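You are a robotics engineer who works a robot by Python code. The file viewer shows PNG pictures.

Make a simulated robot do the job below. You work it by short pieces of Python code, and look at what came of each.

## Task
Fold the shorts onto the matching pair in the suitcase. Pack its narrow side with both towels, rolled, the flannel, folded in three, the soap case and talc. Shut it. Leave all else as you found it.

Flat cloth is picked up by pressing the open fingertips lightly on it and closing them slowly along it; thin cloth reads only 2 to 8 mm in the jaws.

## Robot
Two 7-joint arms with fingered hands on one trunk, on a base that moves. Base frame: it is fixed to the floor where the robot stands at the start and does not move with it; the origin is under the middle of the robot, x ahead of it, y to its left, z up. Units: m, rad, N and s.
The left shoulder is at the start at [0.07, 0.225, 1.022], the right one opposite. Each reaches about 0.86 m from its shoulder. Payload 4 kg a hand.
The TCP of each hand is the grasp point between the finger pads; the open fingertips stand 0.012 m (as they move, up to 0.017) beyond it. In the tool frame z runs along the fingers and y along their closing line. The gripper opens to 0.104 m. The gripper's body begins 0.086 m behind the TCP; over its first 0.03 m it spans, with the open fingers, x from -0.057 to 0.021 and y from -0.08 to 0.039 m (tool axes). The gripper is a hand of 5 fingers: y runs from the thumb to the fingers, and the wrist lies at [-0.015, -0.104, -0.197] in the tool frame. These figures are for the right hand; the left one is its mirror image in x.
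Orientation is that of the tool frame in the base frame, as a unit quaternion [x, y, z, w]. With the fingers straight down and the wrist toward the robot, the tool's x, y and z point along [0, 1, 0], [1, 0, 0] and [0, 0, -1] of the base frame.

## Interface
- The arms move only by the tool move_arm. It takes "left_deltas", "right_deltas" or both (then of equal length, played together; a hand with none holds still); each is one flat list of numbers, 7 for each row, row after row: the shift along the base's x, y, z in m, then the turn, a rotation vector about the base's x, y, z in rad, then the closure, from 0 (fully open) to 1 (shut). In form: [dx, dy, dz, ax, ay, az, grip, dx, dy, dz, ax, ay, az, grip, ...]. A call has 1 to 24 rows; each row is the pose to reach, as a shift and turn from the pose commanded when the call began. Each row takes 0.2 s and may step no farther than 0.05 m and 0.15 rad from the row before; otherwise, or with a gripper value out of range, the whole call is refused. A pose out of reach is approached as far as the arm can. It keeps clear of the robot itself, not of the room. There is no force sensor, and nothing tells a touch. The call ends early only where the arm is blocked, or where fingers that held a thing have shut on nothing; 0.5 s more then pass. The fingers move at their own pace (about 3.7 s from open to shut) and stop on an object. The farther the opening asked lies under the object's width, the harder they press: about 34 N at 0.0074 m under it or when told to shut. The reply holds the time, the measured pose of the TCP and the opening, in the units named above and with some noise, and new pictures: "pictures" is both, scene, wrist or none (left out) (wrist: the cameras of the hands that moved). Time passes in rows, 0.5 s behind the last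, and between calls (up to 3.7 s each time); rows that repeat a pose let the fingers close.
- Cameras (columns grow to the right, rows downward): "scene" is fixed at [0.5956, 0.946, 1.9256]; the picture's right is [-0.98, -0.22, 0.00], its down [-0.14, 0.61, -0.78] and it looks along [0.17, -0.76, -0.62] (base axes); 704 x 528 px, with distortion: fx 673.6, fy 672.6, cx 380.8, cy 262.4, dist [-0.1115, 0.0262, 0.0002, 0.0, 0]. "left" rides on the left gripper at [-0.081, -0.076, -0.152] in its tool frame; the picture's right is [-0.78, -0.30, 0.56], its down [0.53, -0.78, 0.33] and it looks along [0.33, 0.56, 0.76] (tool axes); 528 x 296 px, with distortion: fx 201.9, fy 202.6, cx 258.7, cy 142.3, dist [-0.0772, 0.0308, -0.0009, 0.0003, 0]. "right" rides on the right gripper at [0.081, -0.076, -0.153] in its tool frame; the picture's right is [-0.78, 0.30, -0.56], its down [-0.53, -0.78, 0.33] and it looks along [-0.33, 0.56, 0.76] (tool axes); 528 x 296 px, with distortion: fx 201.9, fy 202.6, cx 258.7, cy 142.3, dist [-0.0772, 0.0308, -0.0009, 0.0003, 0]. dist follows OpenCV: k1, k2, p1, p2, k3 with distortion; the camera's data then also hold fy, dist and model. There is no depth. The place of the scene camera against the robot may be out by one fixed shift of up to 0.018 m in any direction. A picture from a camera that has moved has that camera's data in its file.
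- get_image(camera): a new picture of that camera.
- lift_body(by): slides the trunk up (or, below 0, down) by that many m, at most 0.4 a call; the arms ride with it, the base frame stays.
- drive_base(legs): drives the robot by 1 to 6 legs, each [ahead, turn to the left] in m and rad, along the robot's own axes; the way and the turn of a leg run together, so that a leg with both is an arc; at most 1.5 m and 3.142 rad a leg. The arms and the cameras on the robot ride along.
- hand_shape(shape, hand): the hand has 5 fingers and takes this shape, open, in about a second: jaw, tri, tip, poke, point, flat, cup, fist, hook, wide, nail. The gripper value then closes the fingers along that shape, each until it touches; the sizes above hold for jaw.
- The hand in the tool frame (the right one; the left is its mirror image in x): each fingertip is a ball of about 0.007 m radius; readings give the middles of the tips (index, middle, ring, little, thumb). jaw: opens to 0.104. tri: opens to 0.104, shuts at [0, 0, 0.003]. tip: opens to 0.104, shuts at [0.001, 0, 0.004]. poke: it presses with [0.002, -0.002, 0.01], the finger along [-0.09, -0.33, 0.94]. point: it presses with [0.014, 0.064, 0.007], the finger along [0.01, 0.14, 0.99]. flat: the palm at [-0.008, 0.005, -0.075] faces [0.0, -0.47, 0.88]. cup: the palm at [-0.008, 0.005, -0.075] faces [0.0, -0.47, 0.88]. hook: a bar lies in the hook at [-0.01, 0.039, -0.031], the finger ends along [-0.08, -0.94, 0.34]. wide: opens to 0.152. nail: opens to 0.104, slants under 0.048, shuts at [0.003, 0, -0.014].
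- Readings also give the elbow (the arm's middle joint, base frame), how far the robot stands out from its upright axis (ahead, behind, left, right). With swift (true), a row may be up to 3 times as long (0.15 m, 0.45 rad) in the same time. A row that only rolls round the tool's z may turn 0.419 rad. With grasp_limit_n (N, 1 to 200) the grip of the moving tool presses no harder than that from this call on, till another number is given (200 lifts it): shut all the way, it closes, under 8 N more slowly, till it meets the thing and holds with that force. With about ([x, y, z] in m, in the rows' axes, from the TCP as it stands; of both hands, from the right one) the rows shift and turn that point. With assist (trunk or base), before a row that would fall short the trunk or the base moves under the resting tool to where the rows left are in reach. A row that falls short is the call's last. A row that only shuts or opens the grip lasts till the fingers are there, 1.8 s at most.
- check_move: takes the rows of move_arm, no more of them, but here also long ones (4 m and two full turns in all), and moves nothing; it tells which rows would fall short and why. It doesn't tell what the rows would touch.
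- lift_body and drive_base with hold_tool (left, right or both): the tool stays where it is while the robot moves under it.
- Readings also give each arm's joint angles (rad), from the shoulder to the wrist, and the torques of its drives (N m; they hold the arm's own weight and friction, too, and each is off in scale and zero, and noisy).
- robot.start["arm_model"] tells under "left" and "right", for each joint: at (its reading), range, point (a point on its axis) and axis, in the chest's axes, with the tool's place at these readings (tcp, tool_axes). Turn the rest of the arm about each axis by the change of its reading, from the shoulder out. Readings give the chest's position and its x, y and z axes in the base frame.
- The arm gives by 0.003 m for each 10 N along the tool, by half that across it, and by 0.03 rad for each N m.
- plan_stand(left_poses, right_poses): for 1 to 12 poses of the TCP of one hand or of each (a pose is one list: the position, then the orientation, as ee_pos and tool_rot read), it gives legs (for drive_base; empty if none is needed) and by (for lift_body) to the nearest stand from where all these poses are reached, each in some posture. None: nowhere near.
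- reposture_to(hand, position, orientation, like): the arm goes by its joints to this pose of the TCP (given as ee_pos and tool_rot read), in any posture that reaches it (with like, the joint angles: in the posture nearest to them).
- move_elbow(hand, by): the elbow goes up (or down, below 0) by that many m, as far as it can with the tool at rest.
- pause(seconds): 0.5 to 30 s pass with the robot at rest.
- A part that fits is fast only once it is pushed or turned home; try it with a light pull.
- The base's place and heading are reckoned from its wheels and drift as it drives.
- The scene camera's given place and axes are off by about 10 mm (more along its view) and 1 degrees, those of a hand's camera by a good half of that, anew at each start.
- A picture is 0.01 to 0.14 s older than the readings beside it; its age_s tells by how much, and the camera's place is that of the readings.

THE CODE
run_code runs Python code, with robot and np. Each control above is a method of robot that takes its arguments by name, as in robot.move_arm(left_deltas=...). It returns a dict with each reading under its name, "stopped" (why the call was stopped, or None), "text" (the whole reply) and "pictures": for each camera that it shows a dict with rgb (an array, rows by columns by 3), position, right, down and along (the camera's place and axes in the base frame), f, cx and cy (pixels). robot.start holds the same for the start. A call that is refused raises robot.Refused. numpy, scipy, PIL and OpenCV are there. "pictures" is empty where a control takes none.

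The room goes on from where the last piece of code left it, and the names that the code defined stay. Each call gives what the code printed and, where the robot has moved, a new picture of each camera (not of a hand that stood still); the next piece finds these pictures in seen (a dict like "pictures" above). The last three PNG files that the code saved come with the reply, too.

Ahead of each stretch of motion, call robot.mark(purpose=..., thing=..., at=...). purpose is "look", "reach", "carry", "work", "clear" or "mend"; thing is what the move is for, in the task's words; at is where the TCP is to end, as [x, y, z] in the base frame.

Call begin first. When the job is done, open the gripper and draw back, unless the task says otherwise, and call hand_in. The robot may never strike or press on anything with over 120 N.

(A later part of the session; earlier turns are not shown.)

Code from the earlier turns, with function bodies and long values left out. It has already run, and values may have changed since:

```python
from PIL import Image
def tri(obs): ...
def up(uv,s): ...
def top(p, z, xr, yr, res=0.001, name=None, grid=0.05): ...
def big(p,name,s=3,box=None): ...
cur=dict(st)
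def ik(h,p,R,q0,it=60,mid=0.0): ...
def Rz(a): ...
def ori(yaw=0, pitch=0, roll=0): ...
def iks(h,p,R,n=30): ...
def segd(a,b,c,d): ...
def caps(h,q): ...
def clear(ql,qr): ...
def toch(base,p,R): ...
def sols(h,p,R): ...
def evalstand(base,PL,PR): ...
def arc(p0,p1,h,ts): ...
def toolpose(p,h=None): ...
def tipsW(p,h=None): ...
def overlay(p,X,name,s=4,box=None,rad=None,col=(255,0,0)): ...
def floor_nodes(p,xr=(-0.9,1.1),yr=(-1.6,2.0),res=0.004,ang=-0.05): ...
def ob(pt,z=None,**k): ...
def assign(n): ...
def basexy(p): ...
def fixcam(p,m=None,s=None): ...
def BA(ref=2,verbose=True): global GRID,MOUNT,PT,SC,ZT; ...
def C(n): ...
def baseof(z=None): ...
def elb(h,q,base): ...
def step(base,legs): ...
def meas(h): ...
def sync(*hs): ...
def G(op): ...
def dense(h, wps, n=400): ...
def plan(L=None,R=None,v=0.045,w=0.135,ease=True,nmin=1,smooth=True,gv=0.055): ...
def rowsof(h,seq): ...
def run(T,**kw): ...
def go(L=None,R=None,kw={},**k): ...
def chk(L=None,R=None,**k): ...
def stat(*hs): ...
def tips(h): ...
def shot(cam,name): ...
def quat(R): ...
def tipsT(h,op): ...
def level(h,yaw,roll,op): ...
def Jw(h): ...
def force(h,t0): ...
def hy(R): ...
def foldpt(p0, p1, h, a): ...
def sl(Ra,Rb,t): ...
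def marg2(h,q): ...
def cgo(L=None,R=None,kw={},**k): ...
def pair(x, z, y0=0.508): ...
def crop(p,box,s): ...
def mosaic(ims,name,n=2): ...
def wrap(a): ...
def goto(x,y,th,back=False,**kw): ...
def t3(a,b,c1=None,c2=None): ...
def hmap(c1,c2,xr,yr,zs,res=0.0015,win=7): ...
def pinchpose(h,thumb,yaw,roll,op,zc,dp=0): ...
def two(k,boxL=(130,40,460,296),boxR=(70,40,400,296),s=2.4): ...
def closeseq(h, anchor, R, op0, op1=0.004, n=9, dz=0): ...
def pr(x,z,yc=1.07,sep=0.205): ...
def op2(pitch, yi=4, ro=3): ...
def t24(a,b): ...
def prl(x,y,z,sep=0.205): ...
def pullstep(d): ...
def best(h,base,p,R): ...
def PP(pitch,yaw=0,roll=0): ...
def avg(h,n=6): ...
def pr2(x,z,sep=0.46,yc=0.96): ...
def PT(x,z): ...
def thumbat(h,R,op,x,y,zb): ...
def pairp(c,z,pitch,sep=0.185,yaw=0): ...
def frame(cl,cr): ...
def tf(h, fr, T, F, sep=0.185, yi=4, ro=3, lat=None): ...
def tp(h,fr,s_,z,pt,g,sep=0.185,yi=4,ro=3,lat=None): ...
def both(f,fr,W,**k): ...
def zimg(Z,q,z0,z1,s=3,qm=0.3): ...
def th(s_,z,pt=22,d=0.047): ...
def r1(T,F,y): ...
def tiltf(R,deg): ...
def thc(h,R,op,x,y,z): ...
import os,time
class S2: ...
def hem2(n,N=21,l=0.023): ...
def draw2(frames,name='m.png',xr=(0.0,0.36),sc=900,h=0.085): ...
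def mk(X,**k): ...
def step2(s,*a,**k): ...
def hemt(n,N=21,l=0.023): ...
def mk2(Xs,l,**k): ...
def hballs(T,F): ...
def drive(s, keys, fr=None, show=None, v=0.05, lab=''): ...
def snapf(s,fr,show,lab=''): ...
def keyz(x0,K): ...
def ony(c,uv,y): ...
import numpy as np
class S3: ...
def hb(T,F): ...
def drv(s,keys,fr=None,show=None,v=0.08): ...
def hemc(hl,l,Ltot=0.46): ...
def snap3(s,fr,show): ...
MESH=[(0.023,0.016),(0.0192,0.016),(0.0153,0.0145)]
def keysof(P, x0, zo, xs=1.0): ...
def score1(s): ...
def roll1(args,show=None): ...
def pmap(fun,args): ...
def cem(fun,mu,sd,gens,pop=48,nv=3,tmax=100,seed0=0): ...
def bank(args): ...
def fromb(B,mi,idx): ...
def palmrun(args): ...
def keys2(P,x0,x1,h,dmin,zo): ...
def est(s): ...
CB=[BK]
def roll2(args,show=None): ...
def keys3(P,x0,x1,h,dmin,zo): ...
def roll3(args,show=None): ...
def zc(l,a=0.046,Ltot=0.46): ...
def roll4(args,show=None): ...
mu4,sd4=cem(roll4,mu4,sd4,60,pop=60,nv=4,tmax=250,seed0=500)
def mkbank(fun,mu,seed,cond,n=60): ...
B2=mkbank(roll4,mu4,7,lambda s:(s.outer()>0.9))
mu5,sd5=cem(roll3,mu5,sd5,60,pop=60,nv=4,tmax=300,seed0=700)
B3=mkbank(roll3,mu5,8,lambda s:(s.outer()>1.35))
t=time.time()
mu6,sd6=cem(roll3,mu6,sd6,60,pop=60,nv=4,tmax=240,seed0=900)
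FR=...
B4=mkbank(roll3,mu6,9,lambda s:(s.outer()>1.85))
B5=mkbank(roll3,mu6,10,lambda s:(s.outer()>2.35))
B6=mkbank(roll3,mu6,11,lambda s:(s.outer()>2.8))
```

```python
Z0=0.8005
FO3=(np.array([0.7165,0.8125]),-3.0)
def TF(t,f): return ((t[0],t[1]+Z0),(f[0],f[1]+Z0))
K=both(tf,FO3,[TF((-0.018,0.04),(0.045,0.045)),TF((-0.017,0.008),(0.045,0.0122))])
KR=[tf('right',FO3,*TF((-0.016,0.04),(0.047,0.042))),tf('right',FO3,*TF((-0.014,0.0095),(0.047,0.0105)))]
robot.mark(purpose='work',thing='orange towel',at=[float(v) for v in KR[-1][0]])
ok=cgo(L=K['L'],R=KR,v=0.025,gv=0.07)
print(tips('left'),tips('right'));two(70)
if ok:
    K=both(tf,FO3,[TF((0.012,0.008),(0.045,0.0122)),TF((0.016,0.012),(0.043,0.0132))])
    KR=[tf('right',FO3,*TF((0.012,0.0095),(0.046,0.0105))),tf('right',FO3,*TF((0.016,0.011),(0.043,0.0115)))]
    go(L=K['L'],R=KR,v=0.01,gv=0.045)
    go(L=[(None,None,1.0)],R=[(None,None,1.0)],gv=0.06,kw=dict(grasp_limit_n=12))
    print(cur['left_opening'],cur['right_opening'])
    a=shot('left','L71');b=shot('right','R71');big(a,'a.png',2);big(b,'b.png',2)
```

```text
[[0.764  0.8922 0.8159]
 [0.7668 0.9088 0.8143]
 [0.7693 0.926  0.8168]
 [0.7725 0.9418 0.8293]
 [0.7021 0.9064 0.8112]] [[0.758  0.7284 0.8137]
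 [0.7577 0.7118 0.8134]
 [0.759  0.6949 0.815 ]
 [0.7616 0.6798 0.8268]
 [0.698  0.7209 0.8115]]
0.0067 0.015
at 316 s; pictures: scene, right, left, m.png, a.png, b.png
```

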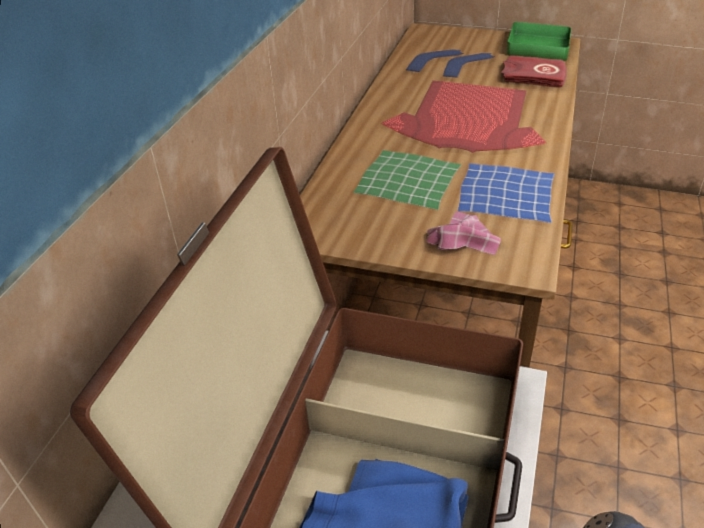

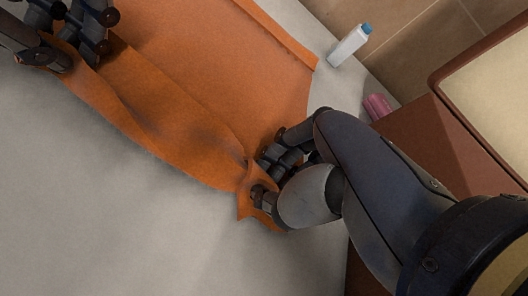

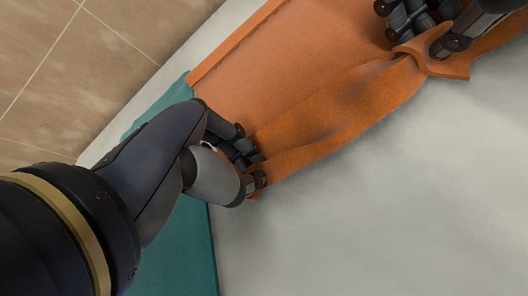

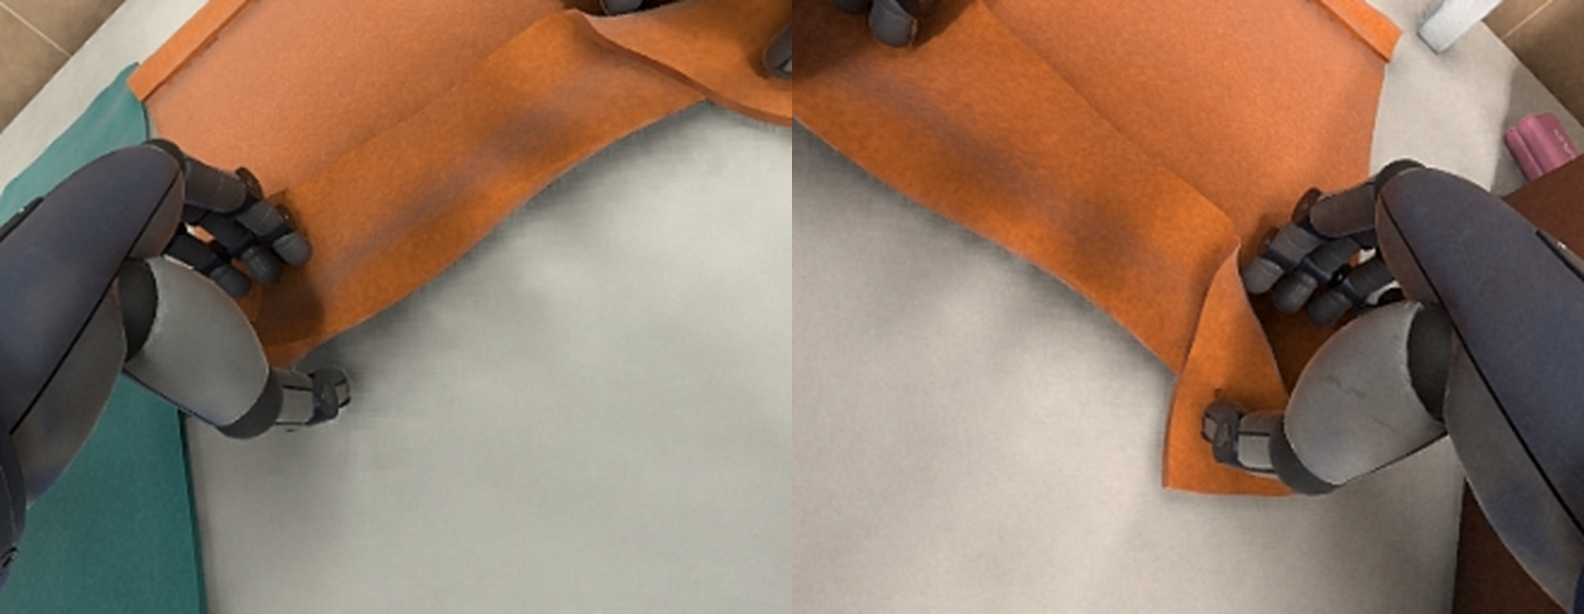

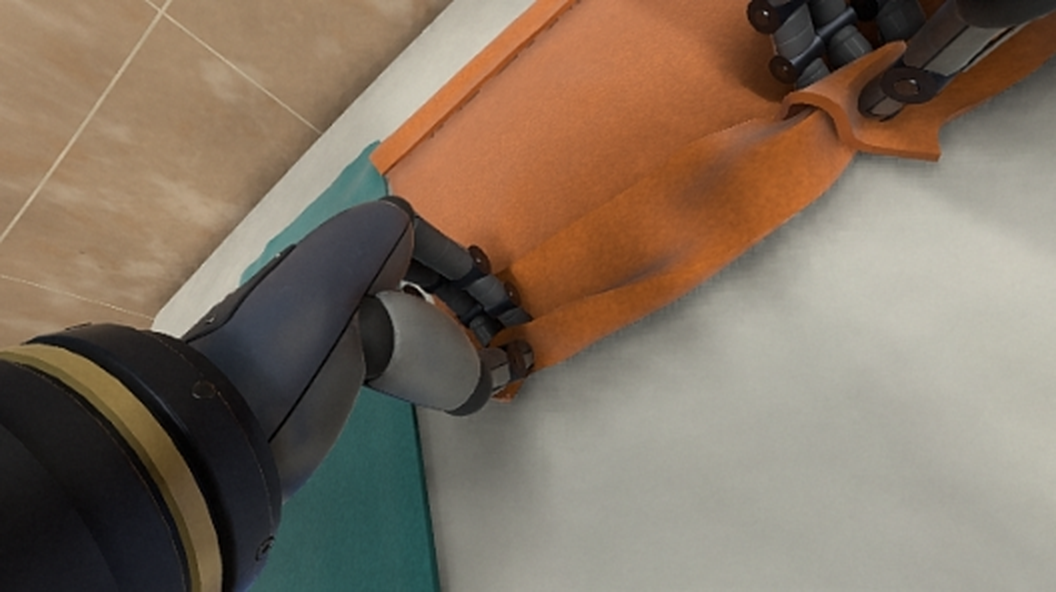

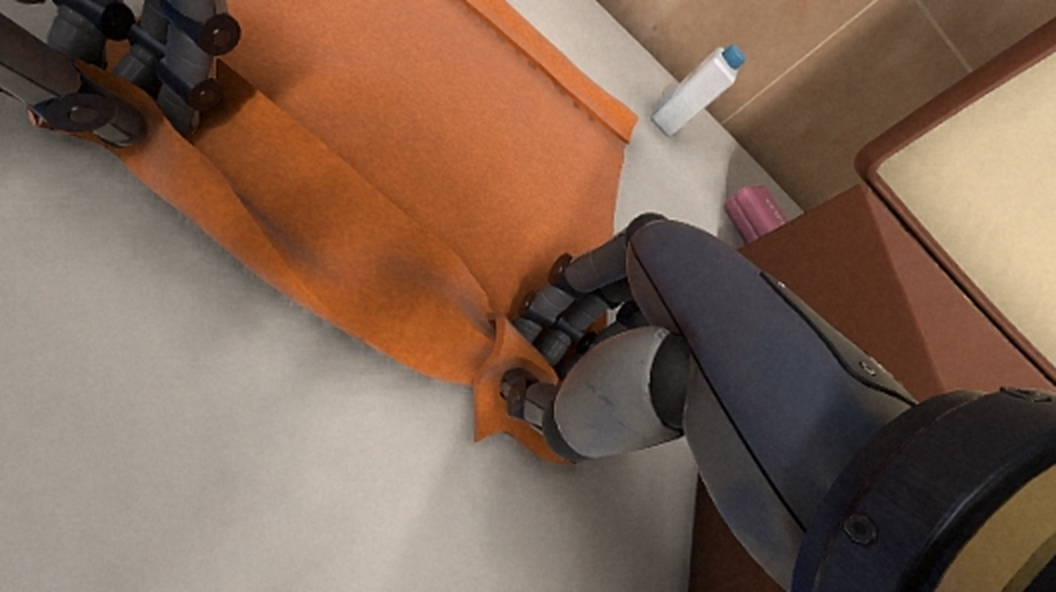

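```python
K=both(tp,FO3,[(0.034,Z0+0.032,-12,1.0),(0.052,Z0+0.046,-25,1.0),(0.072,Z0+0.04,-32,1.0),(0.083,Z0+0.027,-36,1.0)])
ok=cgo(**K,v=0.015,w=0.11)
stat()
a=shot('left','L72');b=shot('right','R72');big(a,'a.png',2);big(b,'b.png',2)
```

```text
left pos [0.803  0.9001 0.8285] err [-1.2 -0.4  1. ] rot [0.    0.003 0.001] open 0.0029 q [1.117, -0.028, -1.574, 0.719, 1.306, -1.173, 0.771] tq [20.68, -2.11, 4.26, 2.06, 0.18, 0.24, 0.21] elb [0.634, 1.141, 1.154]
right pos [0.7936 0.7163 0.8285] err [-0.9  0.5  1. ] rot [ 0.006 -0.    -0.001] open 0.0109 q [0.874, 0.496, -1.049, 1.051, 1.058, -1.34, 0.396] tq [14.44, 3.69, 3.22, 4.95, -0.09, 0.13, 0.01] elb [0.537, 0.583, 1.114]
t 318.5 chest [0.2563, 0.9686, 1.2978]
at 319 s; pictures: scene, right, left, a.png, b.png
```

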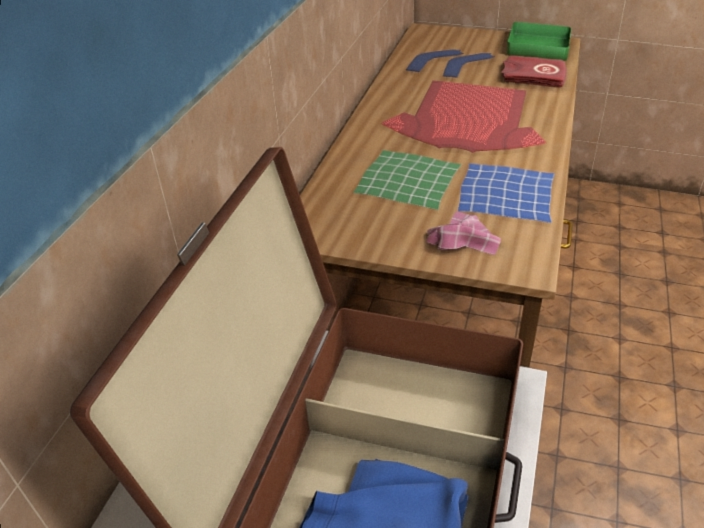

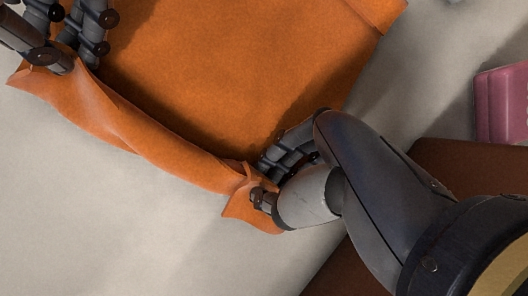

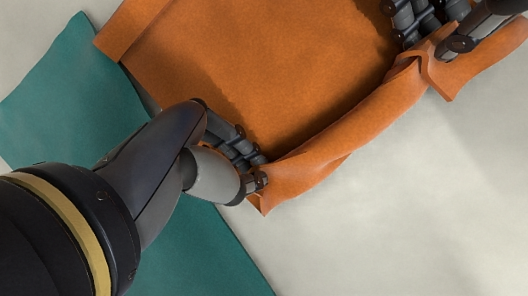

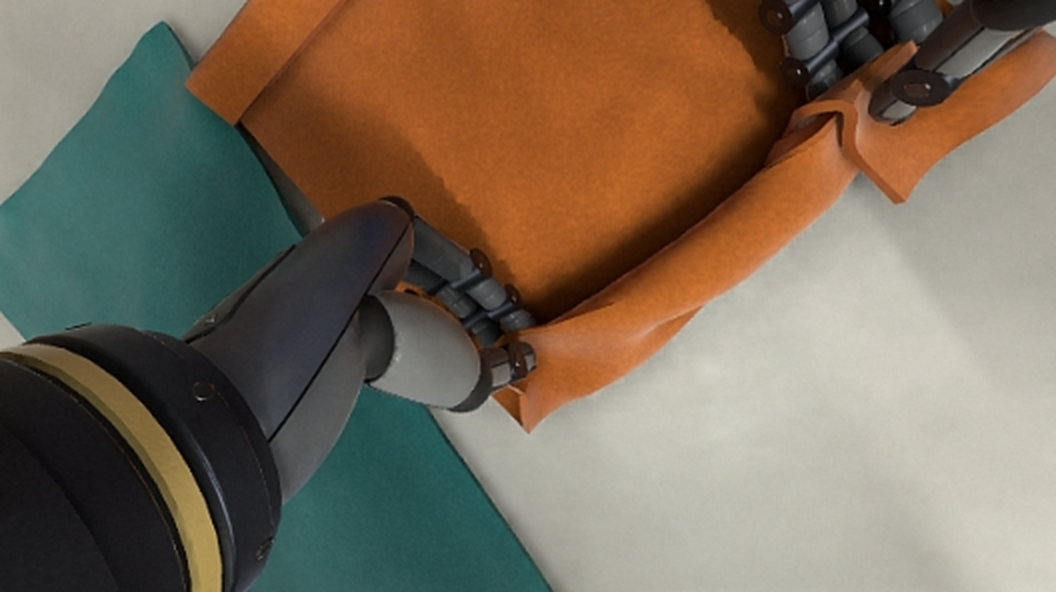

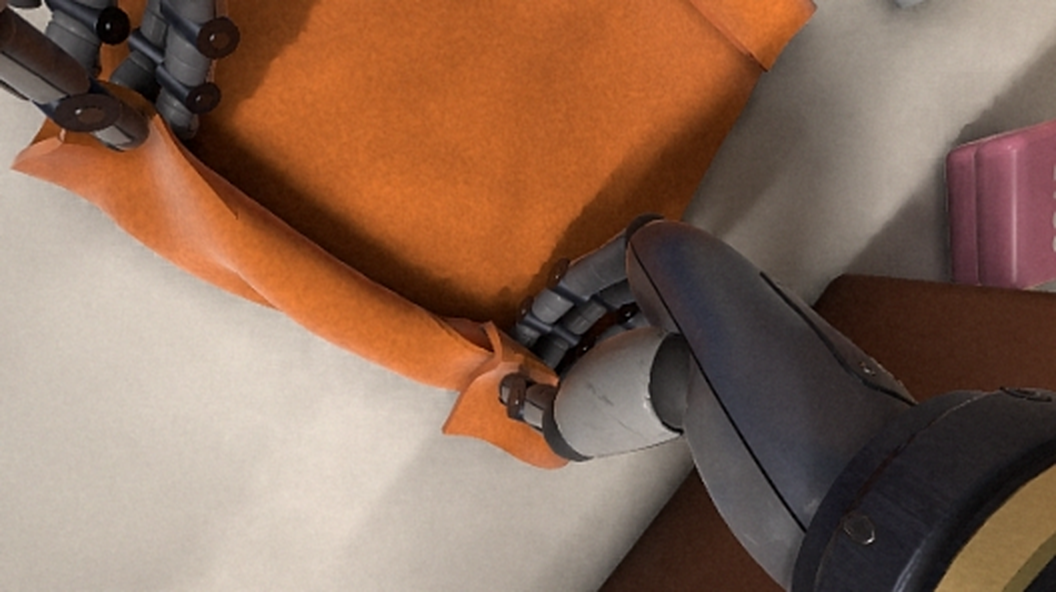

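```python
a=C('L72');b=C('R72')
A=top(a,0.815,(0.70,0.88),(0.64,1.0),0.0004,None,0.02);B=top(b,0.815,(0.70,0.88),(0.64,1.0),0.0004,None,0.02)
Image.fromarray(np.vstack([A,B])).save('m.png');print(a['position'],b['position'])
print('left rear corner',tri([(a,up((529,432),2)),(b,up((11,168),2))]))
print('tip',tri([(a,up((901,203),2)),(b,up((444,432),2))]))
top(a,0.805,(0.9,1.15),(0.8,1.15),0.0005,'a.png',0.025)
```

```text
[0.8196 0.8281 1.0146] [0.8259 0.7807 1.0039]
left rear corner (array([0.7572, 0.9297, 0.8154]), array([0.0006, 0.0006]))
tip (array([0.7444, 0.7271, 0.8141]), array([0.0008, 0.0008]))
at 319 s; pictures: m.png, a.png
```

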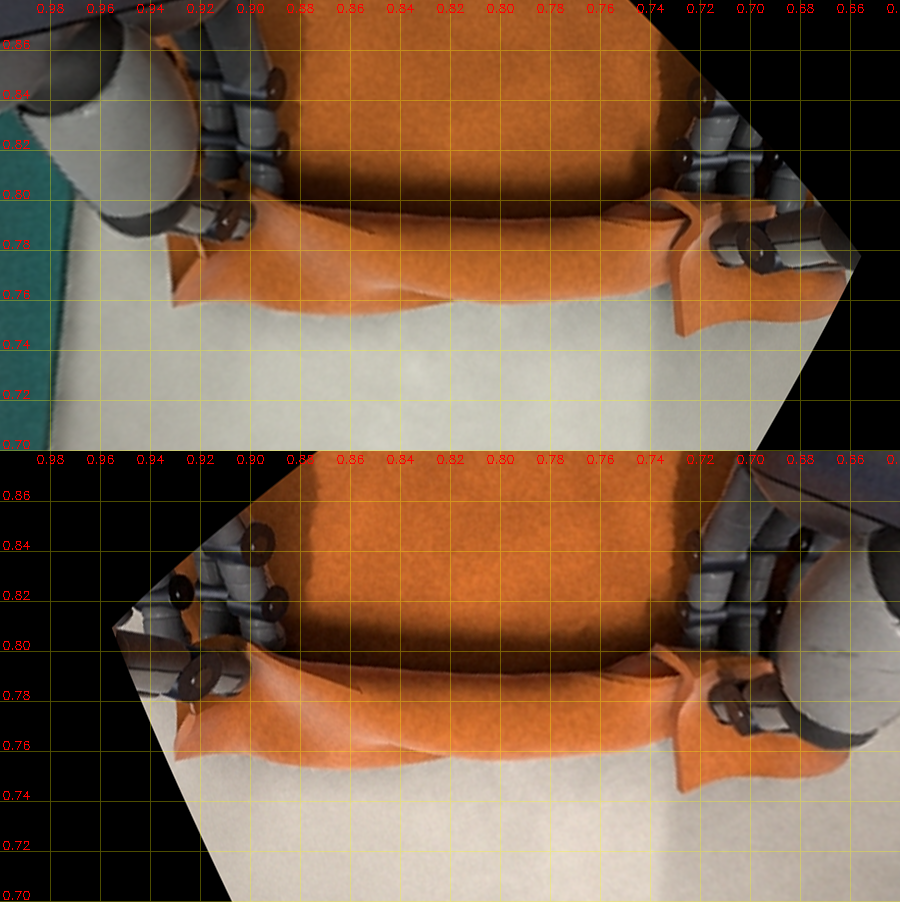

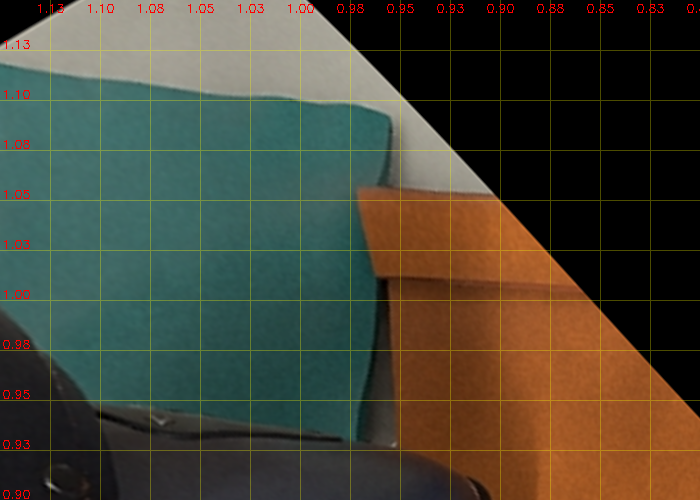

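```python
K=both(tp,FO3,[(0.097,Z0+0.0235,-32,1.0)])
ok=cgo(**K,v=0.012)
K=both(tf,FO3,[TF((0.093,0.025),(0.130,0.016)),TF((0.095,0.0215),(0.143,0.018))])
ok=ok and cgo(**K,v=0.012,gv=0.06)
two(73)
K=both(tf,FO3,[TF((0.095,0.04),(0.143,0.042)),TF((0.06,0.062),(0.115,0.072))])
ok=ok and cgo(**K,v=0.015,gv=0.06)
a=shot('left','L74');b=shot('right','R74');big(a,'a.png',2);big(b,'b.png',2)
```

```text
at 324 s; pictures: scene, right, left, m.png, a.png, b.png
```

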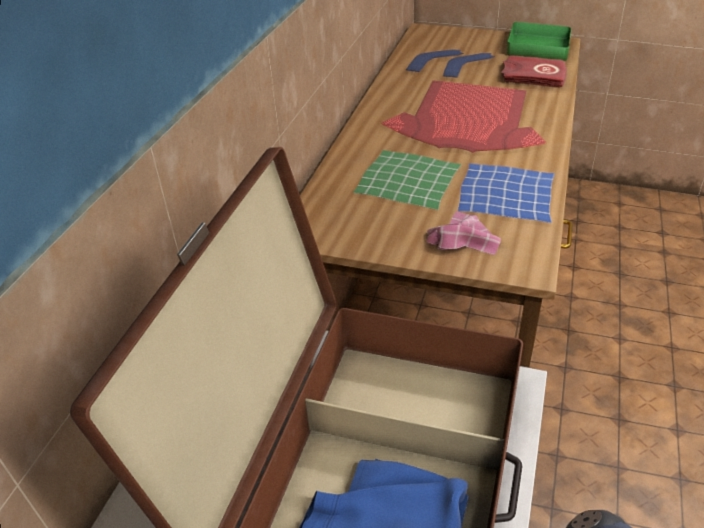

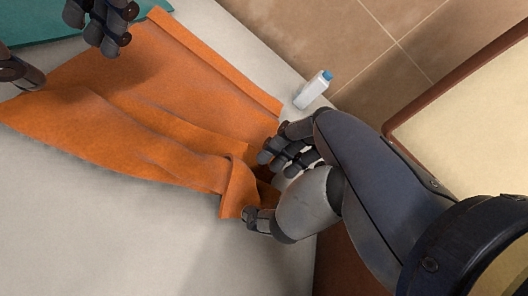

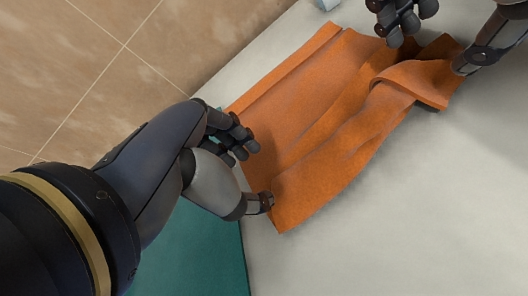

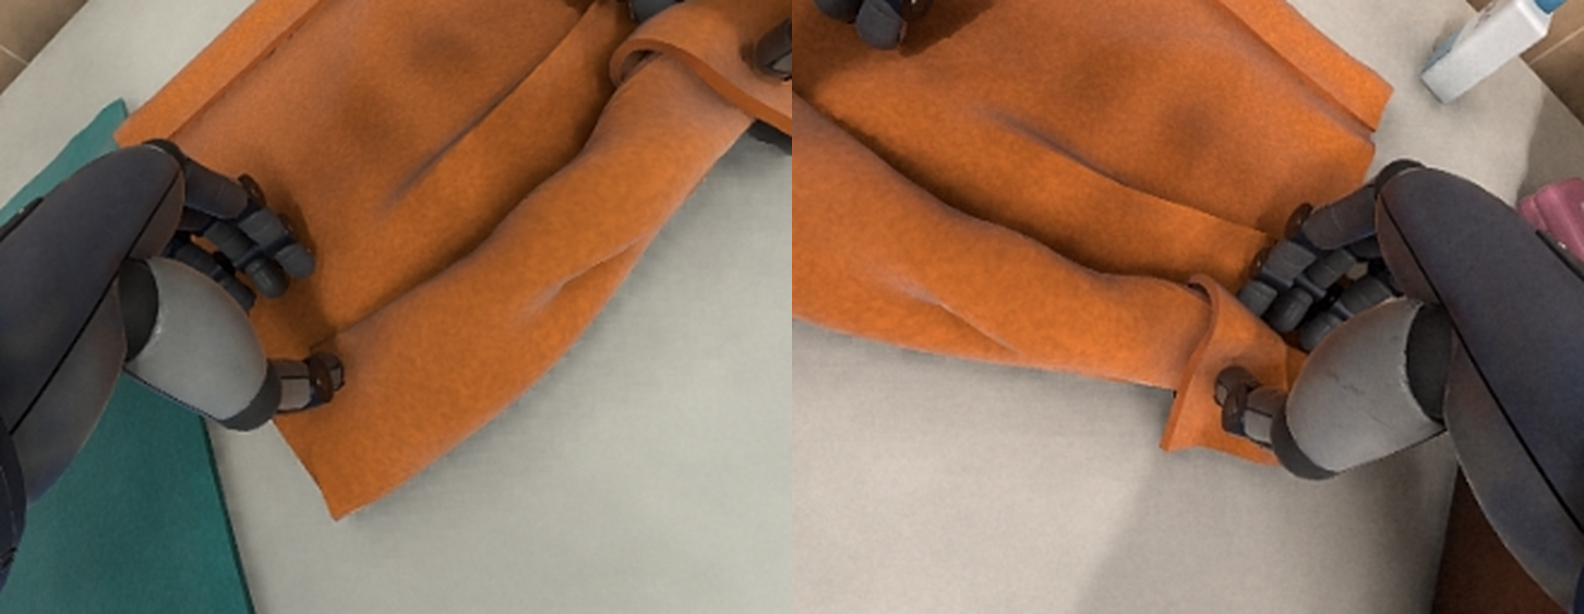

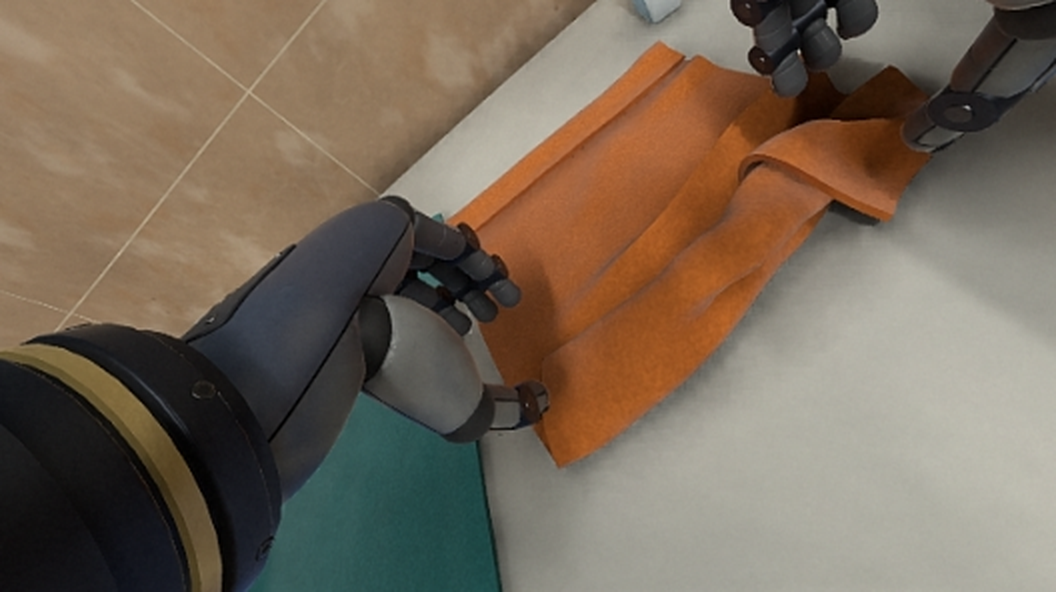

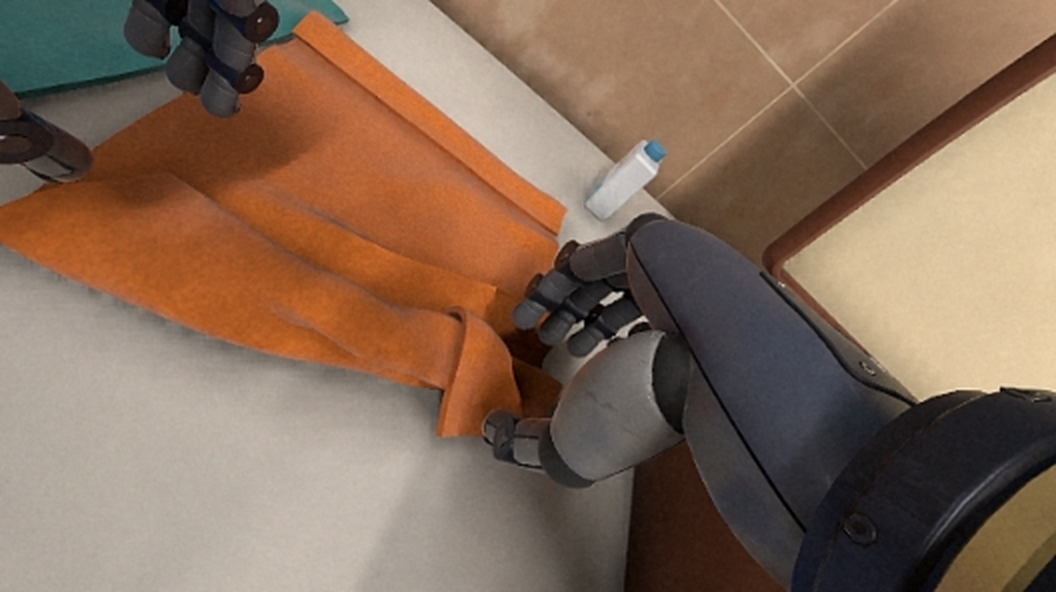

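```python
a=C('L74');b=C('R74')
A=top(a,0.812,(0.72,1.10),(0.62,1.0),0.0006,None,0.02);B=top(b,0.812,(0.72,1.10),(0.62,1.0),0.0006,None,0.02)
Image.fromarray(np.hstack([A,B])).save('m.png');print(a['position'],b['position'])
big(a,'a.png',6,(250,10,490,240));big(b,'b.png',6,(90,90,320,240))
```

```text
[0.6792 0.8328 1.0114] [0.6918 0.79   1.0096]
at 324 s; pictures: m.png, a.png, b.png
```

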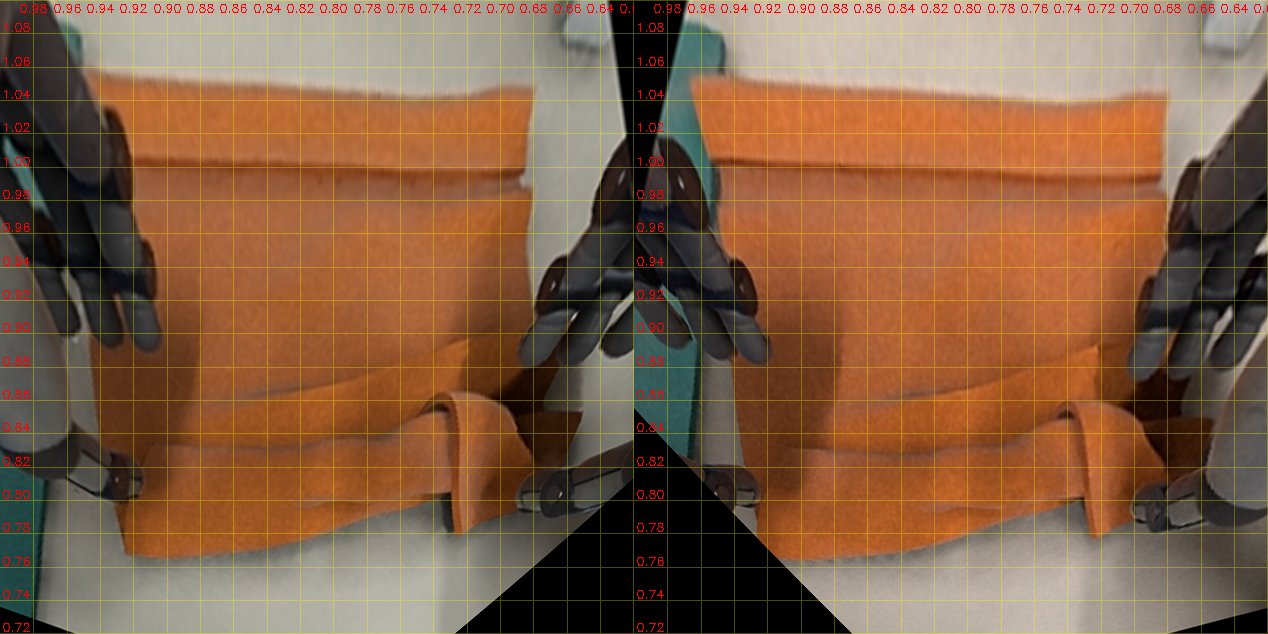

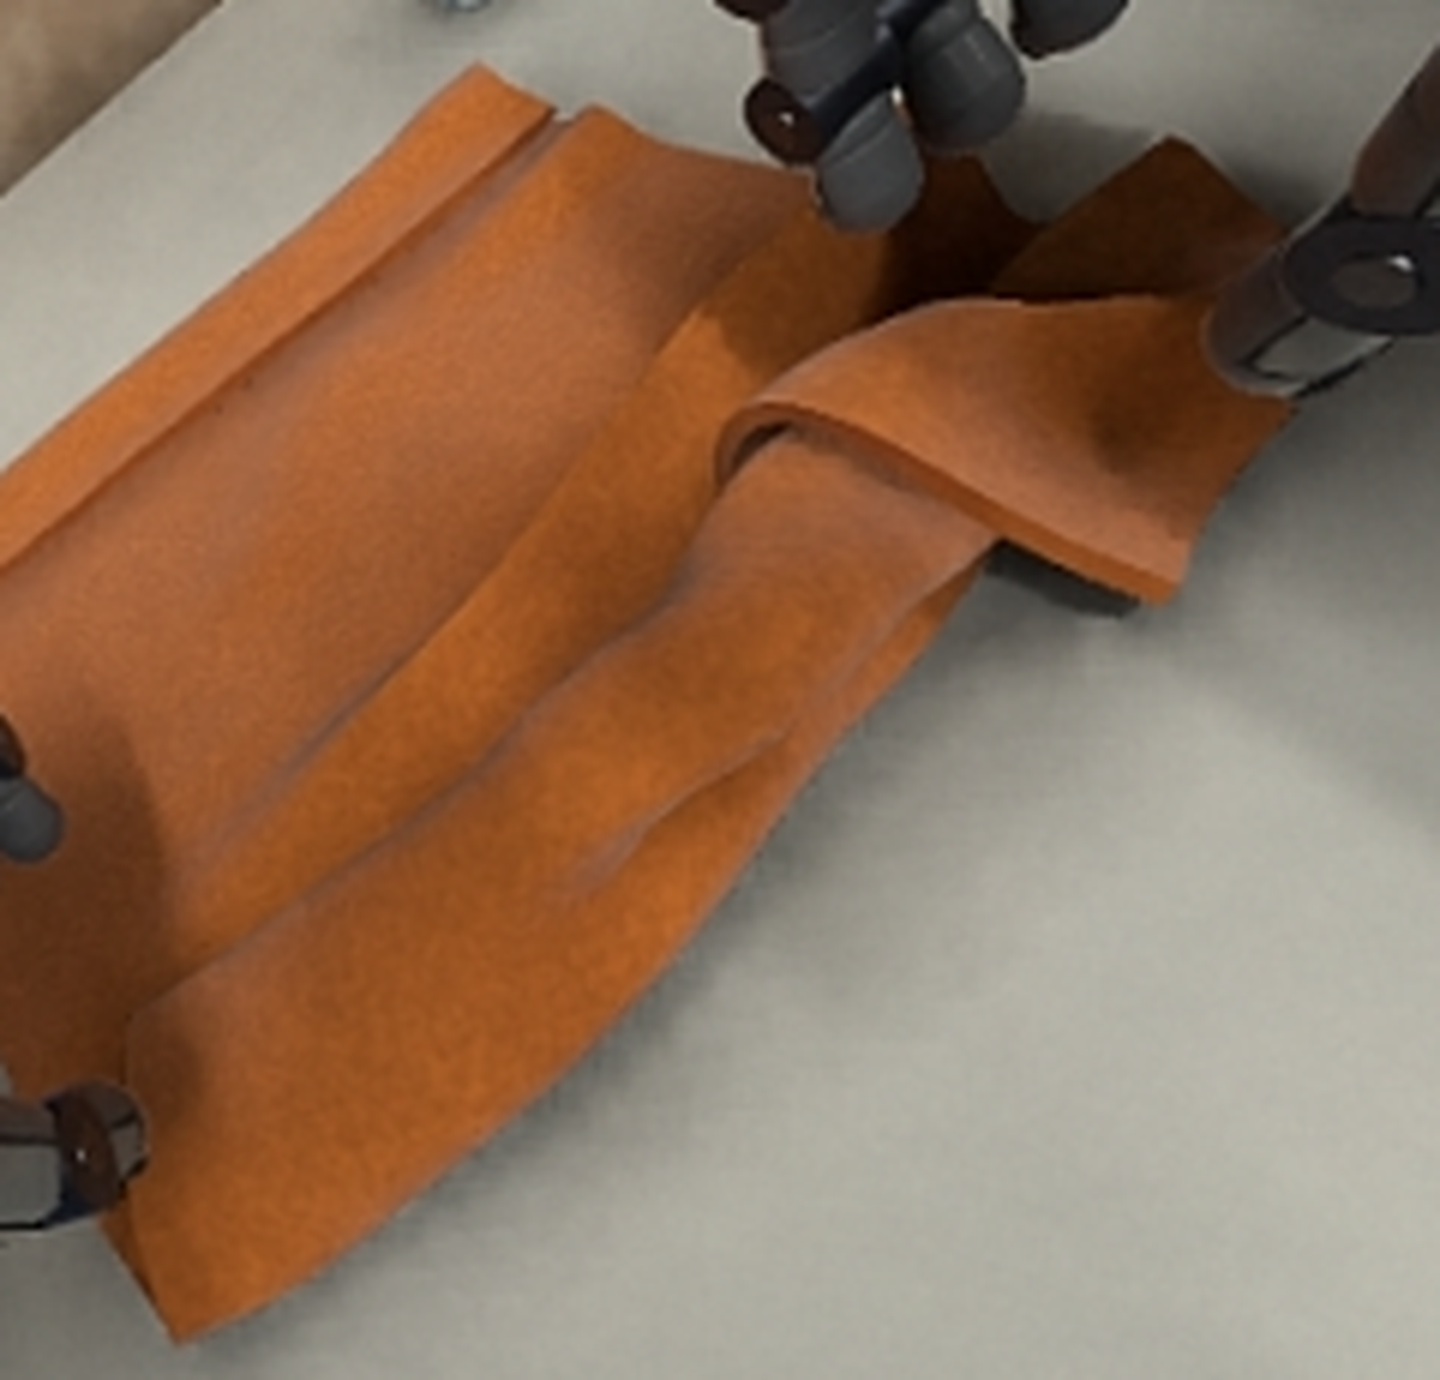

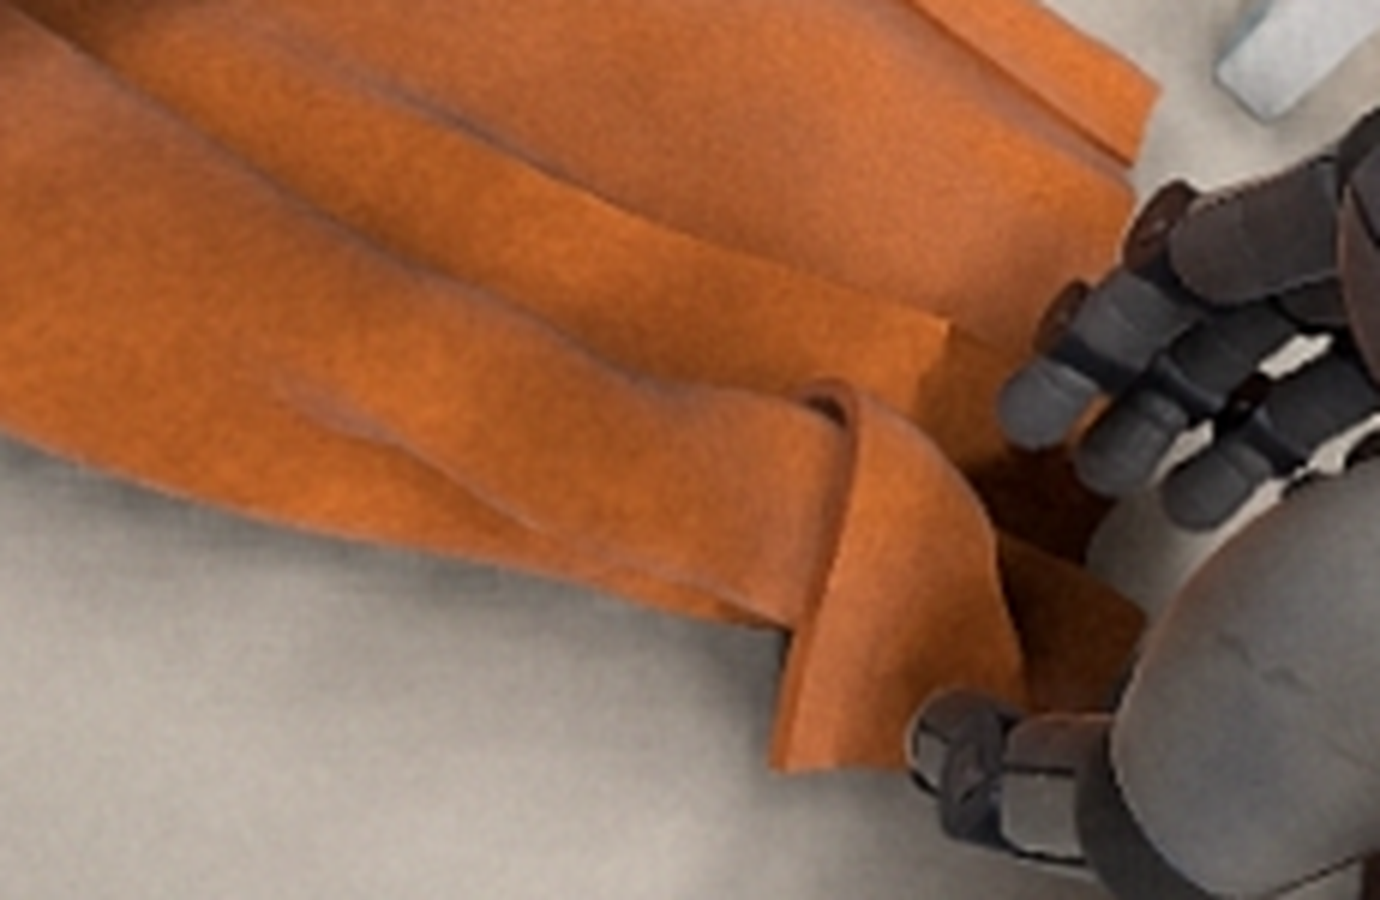

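```python
FT=frame(np.array([0.658,1.275,0]),np.array([0.628,0.998,0]));print(FT)
K=both(tf,FT,[((0.007,0.875),(0.050,0.875))],sep=0.22)
robot.mark(purpose='reach',thing='teal towel',at=[float(v) for v in K['R'][-1][0]])
ok=cgo(**K)
stat()
a=shot('left','L75');b=shot('right','R75');big(a,'a.png',2);big(b,'b.png',2)
A=top(a,0.803,(0.58,0.80),(0.96,1.34),0.0005,None,0.02);B=top(b,0.803,(0.58,0.80),(0.96,1.34),0.0005,None,0.02)
Image.fromarray(np.vstack([A,B])).save('m.png')
```

```text
(array([0.643 , 1.1365]), np.float64(-6.181226455585609))
left pos [0.6821 1.2411 0.8795] err [-0.8 -0.4  1.2] rot [-0.004  0.    -0.   ] open 0.0286 q [1.271, 1.328, -2.1, 2.149, 0.11, -0.668, 1.56] tq [8.2, 0.66, 5.72, 2.8, -0.15, 0.1, 0.15] elb [0.45, 1.498, 1.259]
right pos [0.6587 1.0262 0.8784] err [-0.8  0.8  0.1] rot [0.003 0.001 0.002] open 0.0285 q [0.401, 0.087, -1.215, 1.836, -0.206, -1.6, 1.197] tq [7.54, -7.02, 2.29, 8.57, -0.84, 0.45, -0.08] elb [0.446, 0.721, 0.996]
t 326.3 chest [0.2565, 0.969, 1.2973]
at 326 s; pictures: scene, right, left, a.png, b.png, m.png
```

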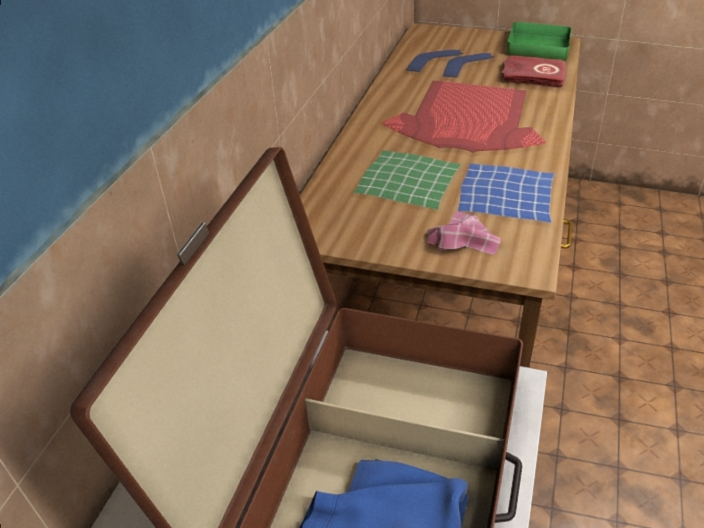

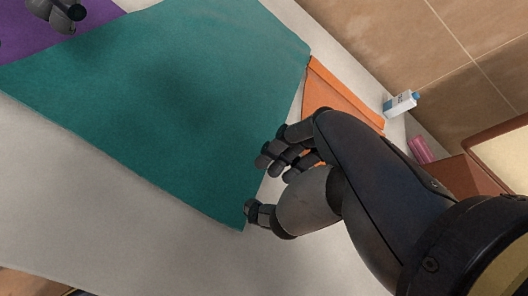

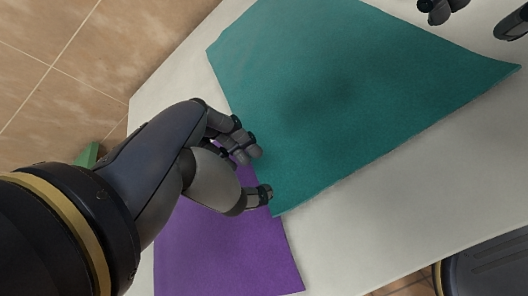

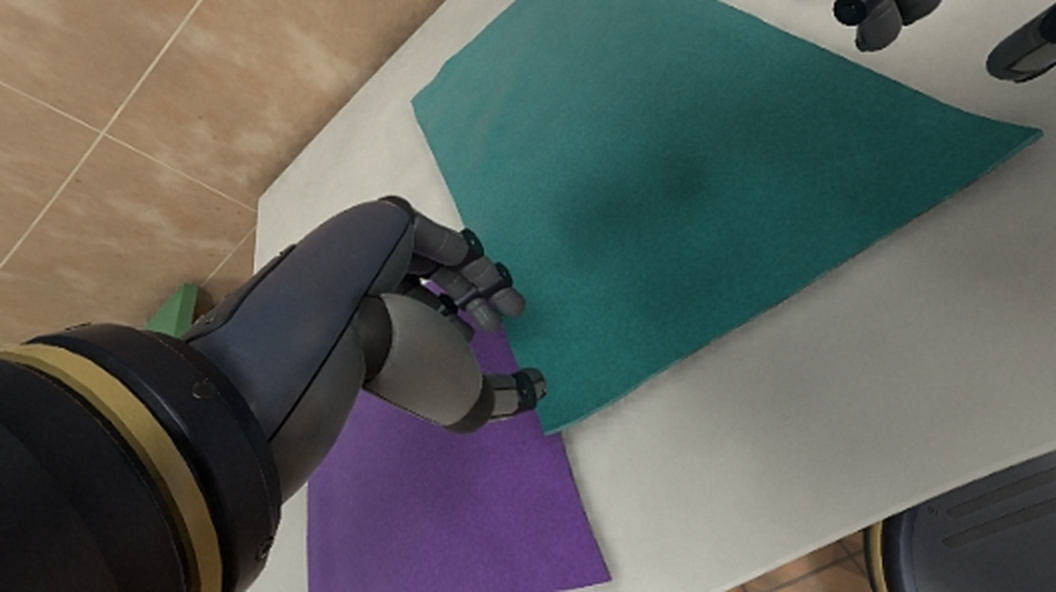

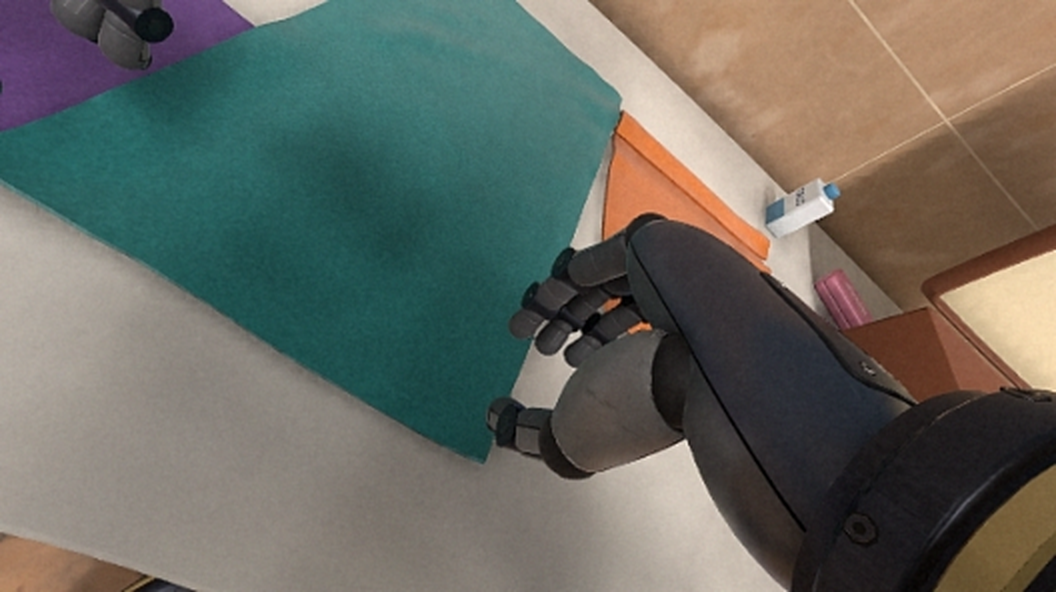

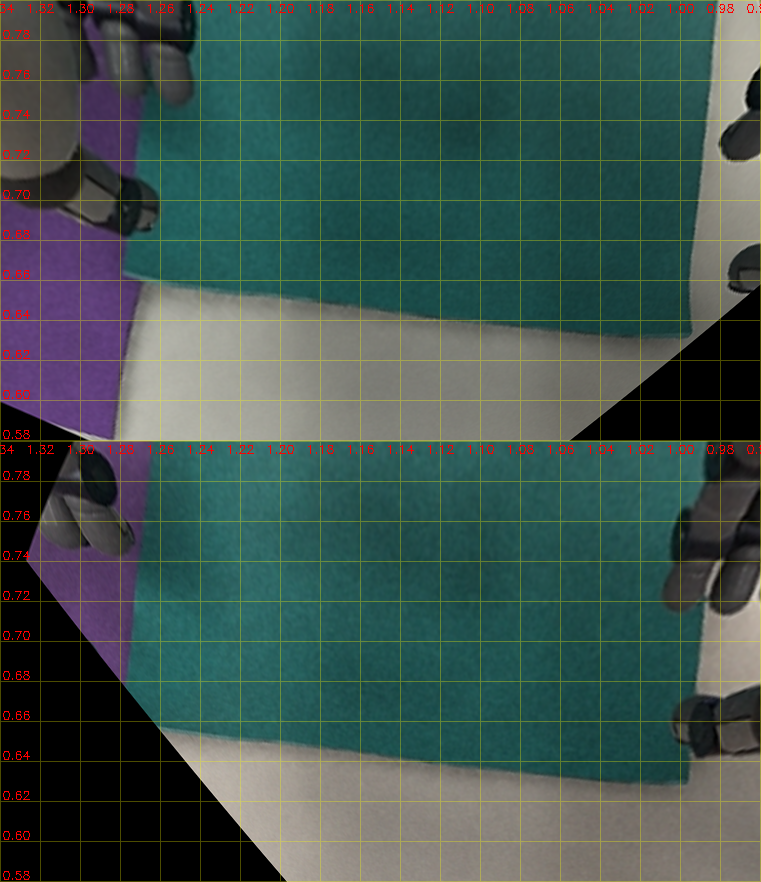

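```python
FT=frame(np.array([0.6555,1.245,0]),np.array([0.6302,1.018,0]));SEP=0.228;print(FT)
robot.mark(purpose='work',thing='teal towel',at=[0.655,1.0,0.83])
ok=cgo(**both(tf,FT,[((0.008,0.83),(0.050,0.83)),((0.008,0.8072),(0.050,0.8080))],sep=SEP,yi=2,ro=1),v=0.02)
print(tips('left'),tips('right'))
go(L=[(None,None,1.0)],R=[(None,None,1.0)],gv=0.04,kw=dict(grasp_limit_n=12))
print(cur['left_opening'],cur['right_opening'])
FT2=(FT[0]+[-0.006,-0.016],-4.5)
K1=both(tp,FT,[(0.029,0.825,0,1.0)],sep=SEP,yi=2,ro=1);K2=both(tp,FT2,[(0.029,0.83,-5,1.0)],sep=SEP+0.003,yi=2,ro=1)
cgo(L=K1['L']+K2['L'],R=K1['R']+K2['R'],v=0.012)
stat()
a=shot('left','L76');b=shot('right','R76');big(a,'a.png',2);big(b,'b.png',2)
```

```text
(array([0.6428, 1.1315]), np.float64(-6.35958305477604))
[[0.703  1.2311 0.8122]
 [0.7052 1.247  0.8114]
 [0.7094 1.2638 0.8164]
 [0.7119 1.2792 0.8274]
 [0.6625 1.2433 0.8117]] [[0.6791 1.0212 0.8125]
 [0.6785 1.0041 0.8121]
 [0.6773 0.9877 0.8152]
 [0.6768 0.9719 0.8269]
 [0.637  1.0188 0.8108]]
0.012 0.0106
left pos [0.6739 1.2274 0.8313] err [-0.9 -1.   1.3] rot [0.    0.001 0.001] open 0.0091 q [1.22, 1.154, -2.131, 2.047, 0.19, -0.775, 1.63] tq [9.27, 1.68, 5.2, 1.76, -0.14, -0.4, 0.07] elb [0.496, 1.474, 1.237]
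right pos [0.6565 0.9986 0.8303] err [-0.2  0.5  0.3] rot [ 0.    -0.005  0.   ] open 0.0074 q [0.386, 0.143, -1.185, 1.752, -0.098, -1.527, 1.185] tq [8.43, -5.34, 2.32, 7.38, -0.78, -0.46, -0.19] elb [0.44, 0.703, 0.996]
t 332.1 chest [0.2564, 0.9692, 1.2982]
at 332 s; pictures: scene, right, left, a.png, b.png
```

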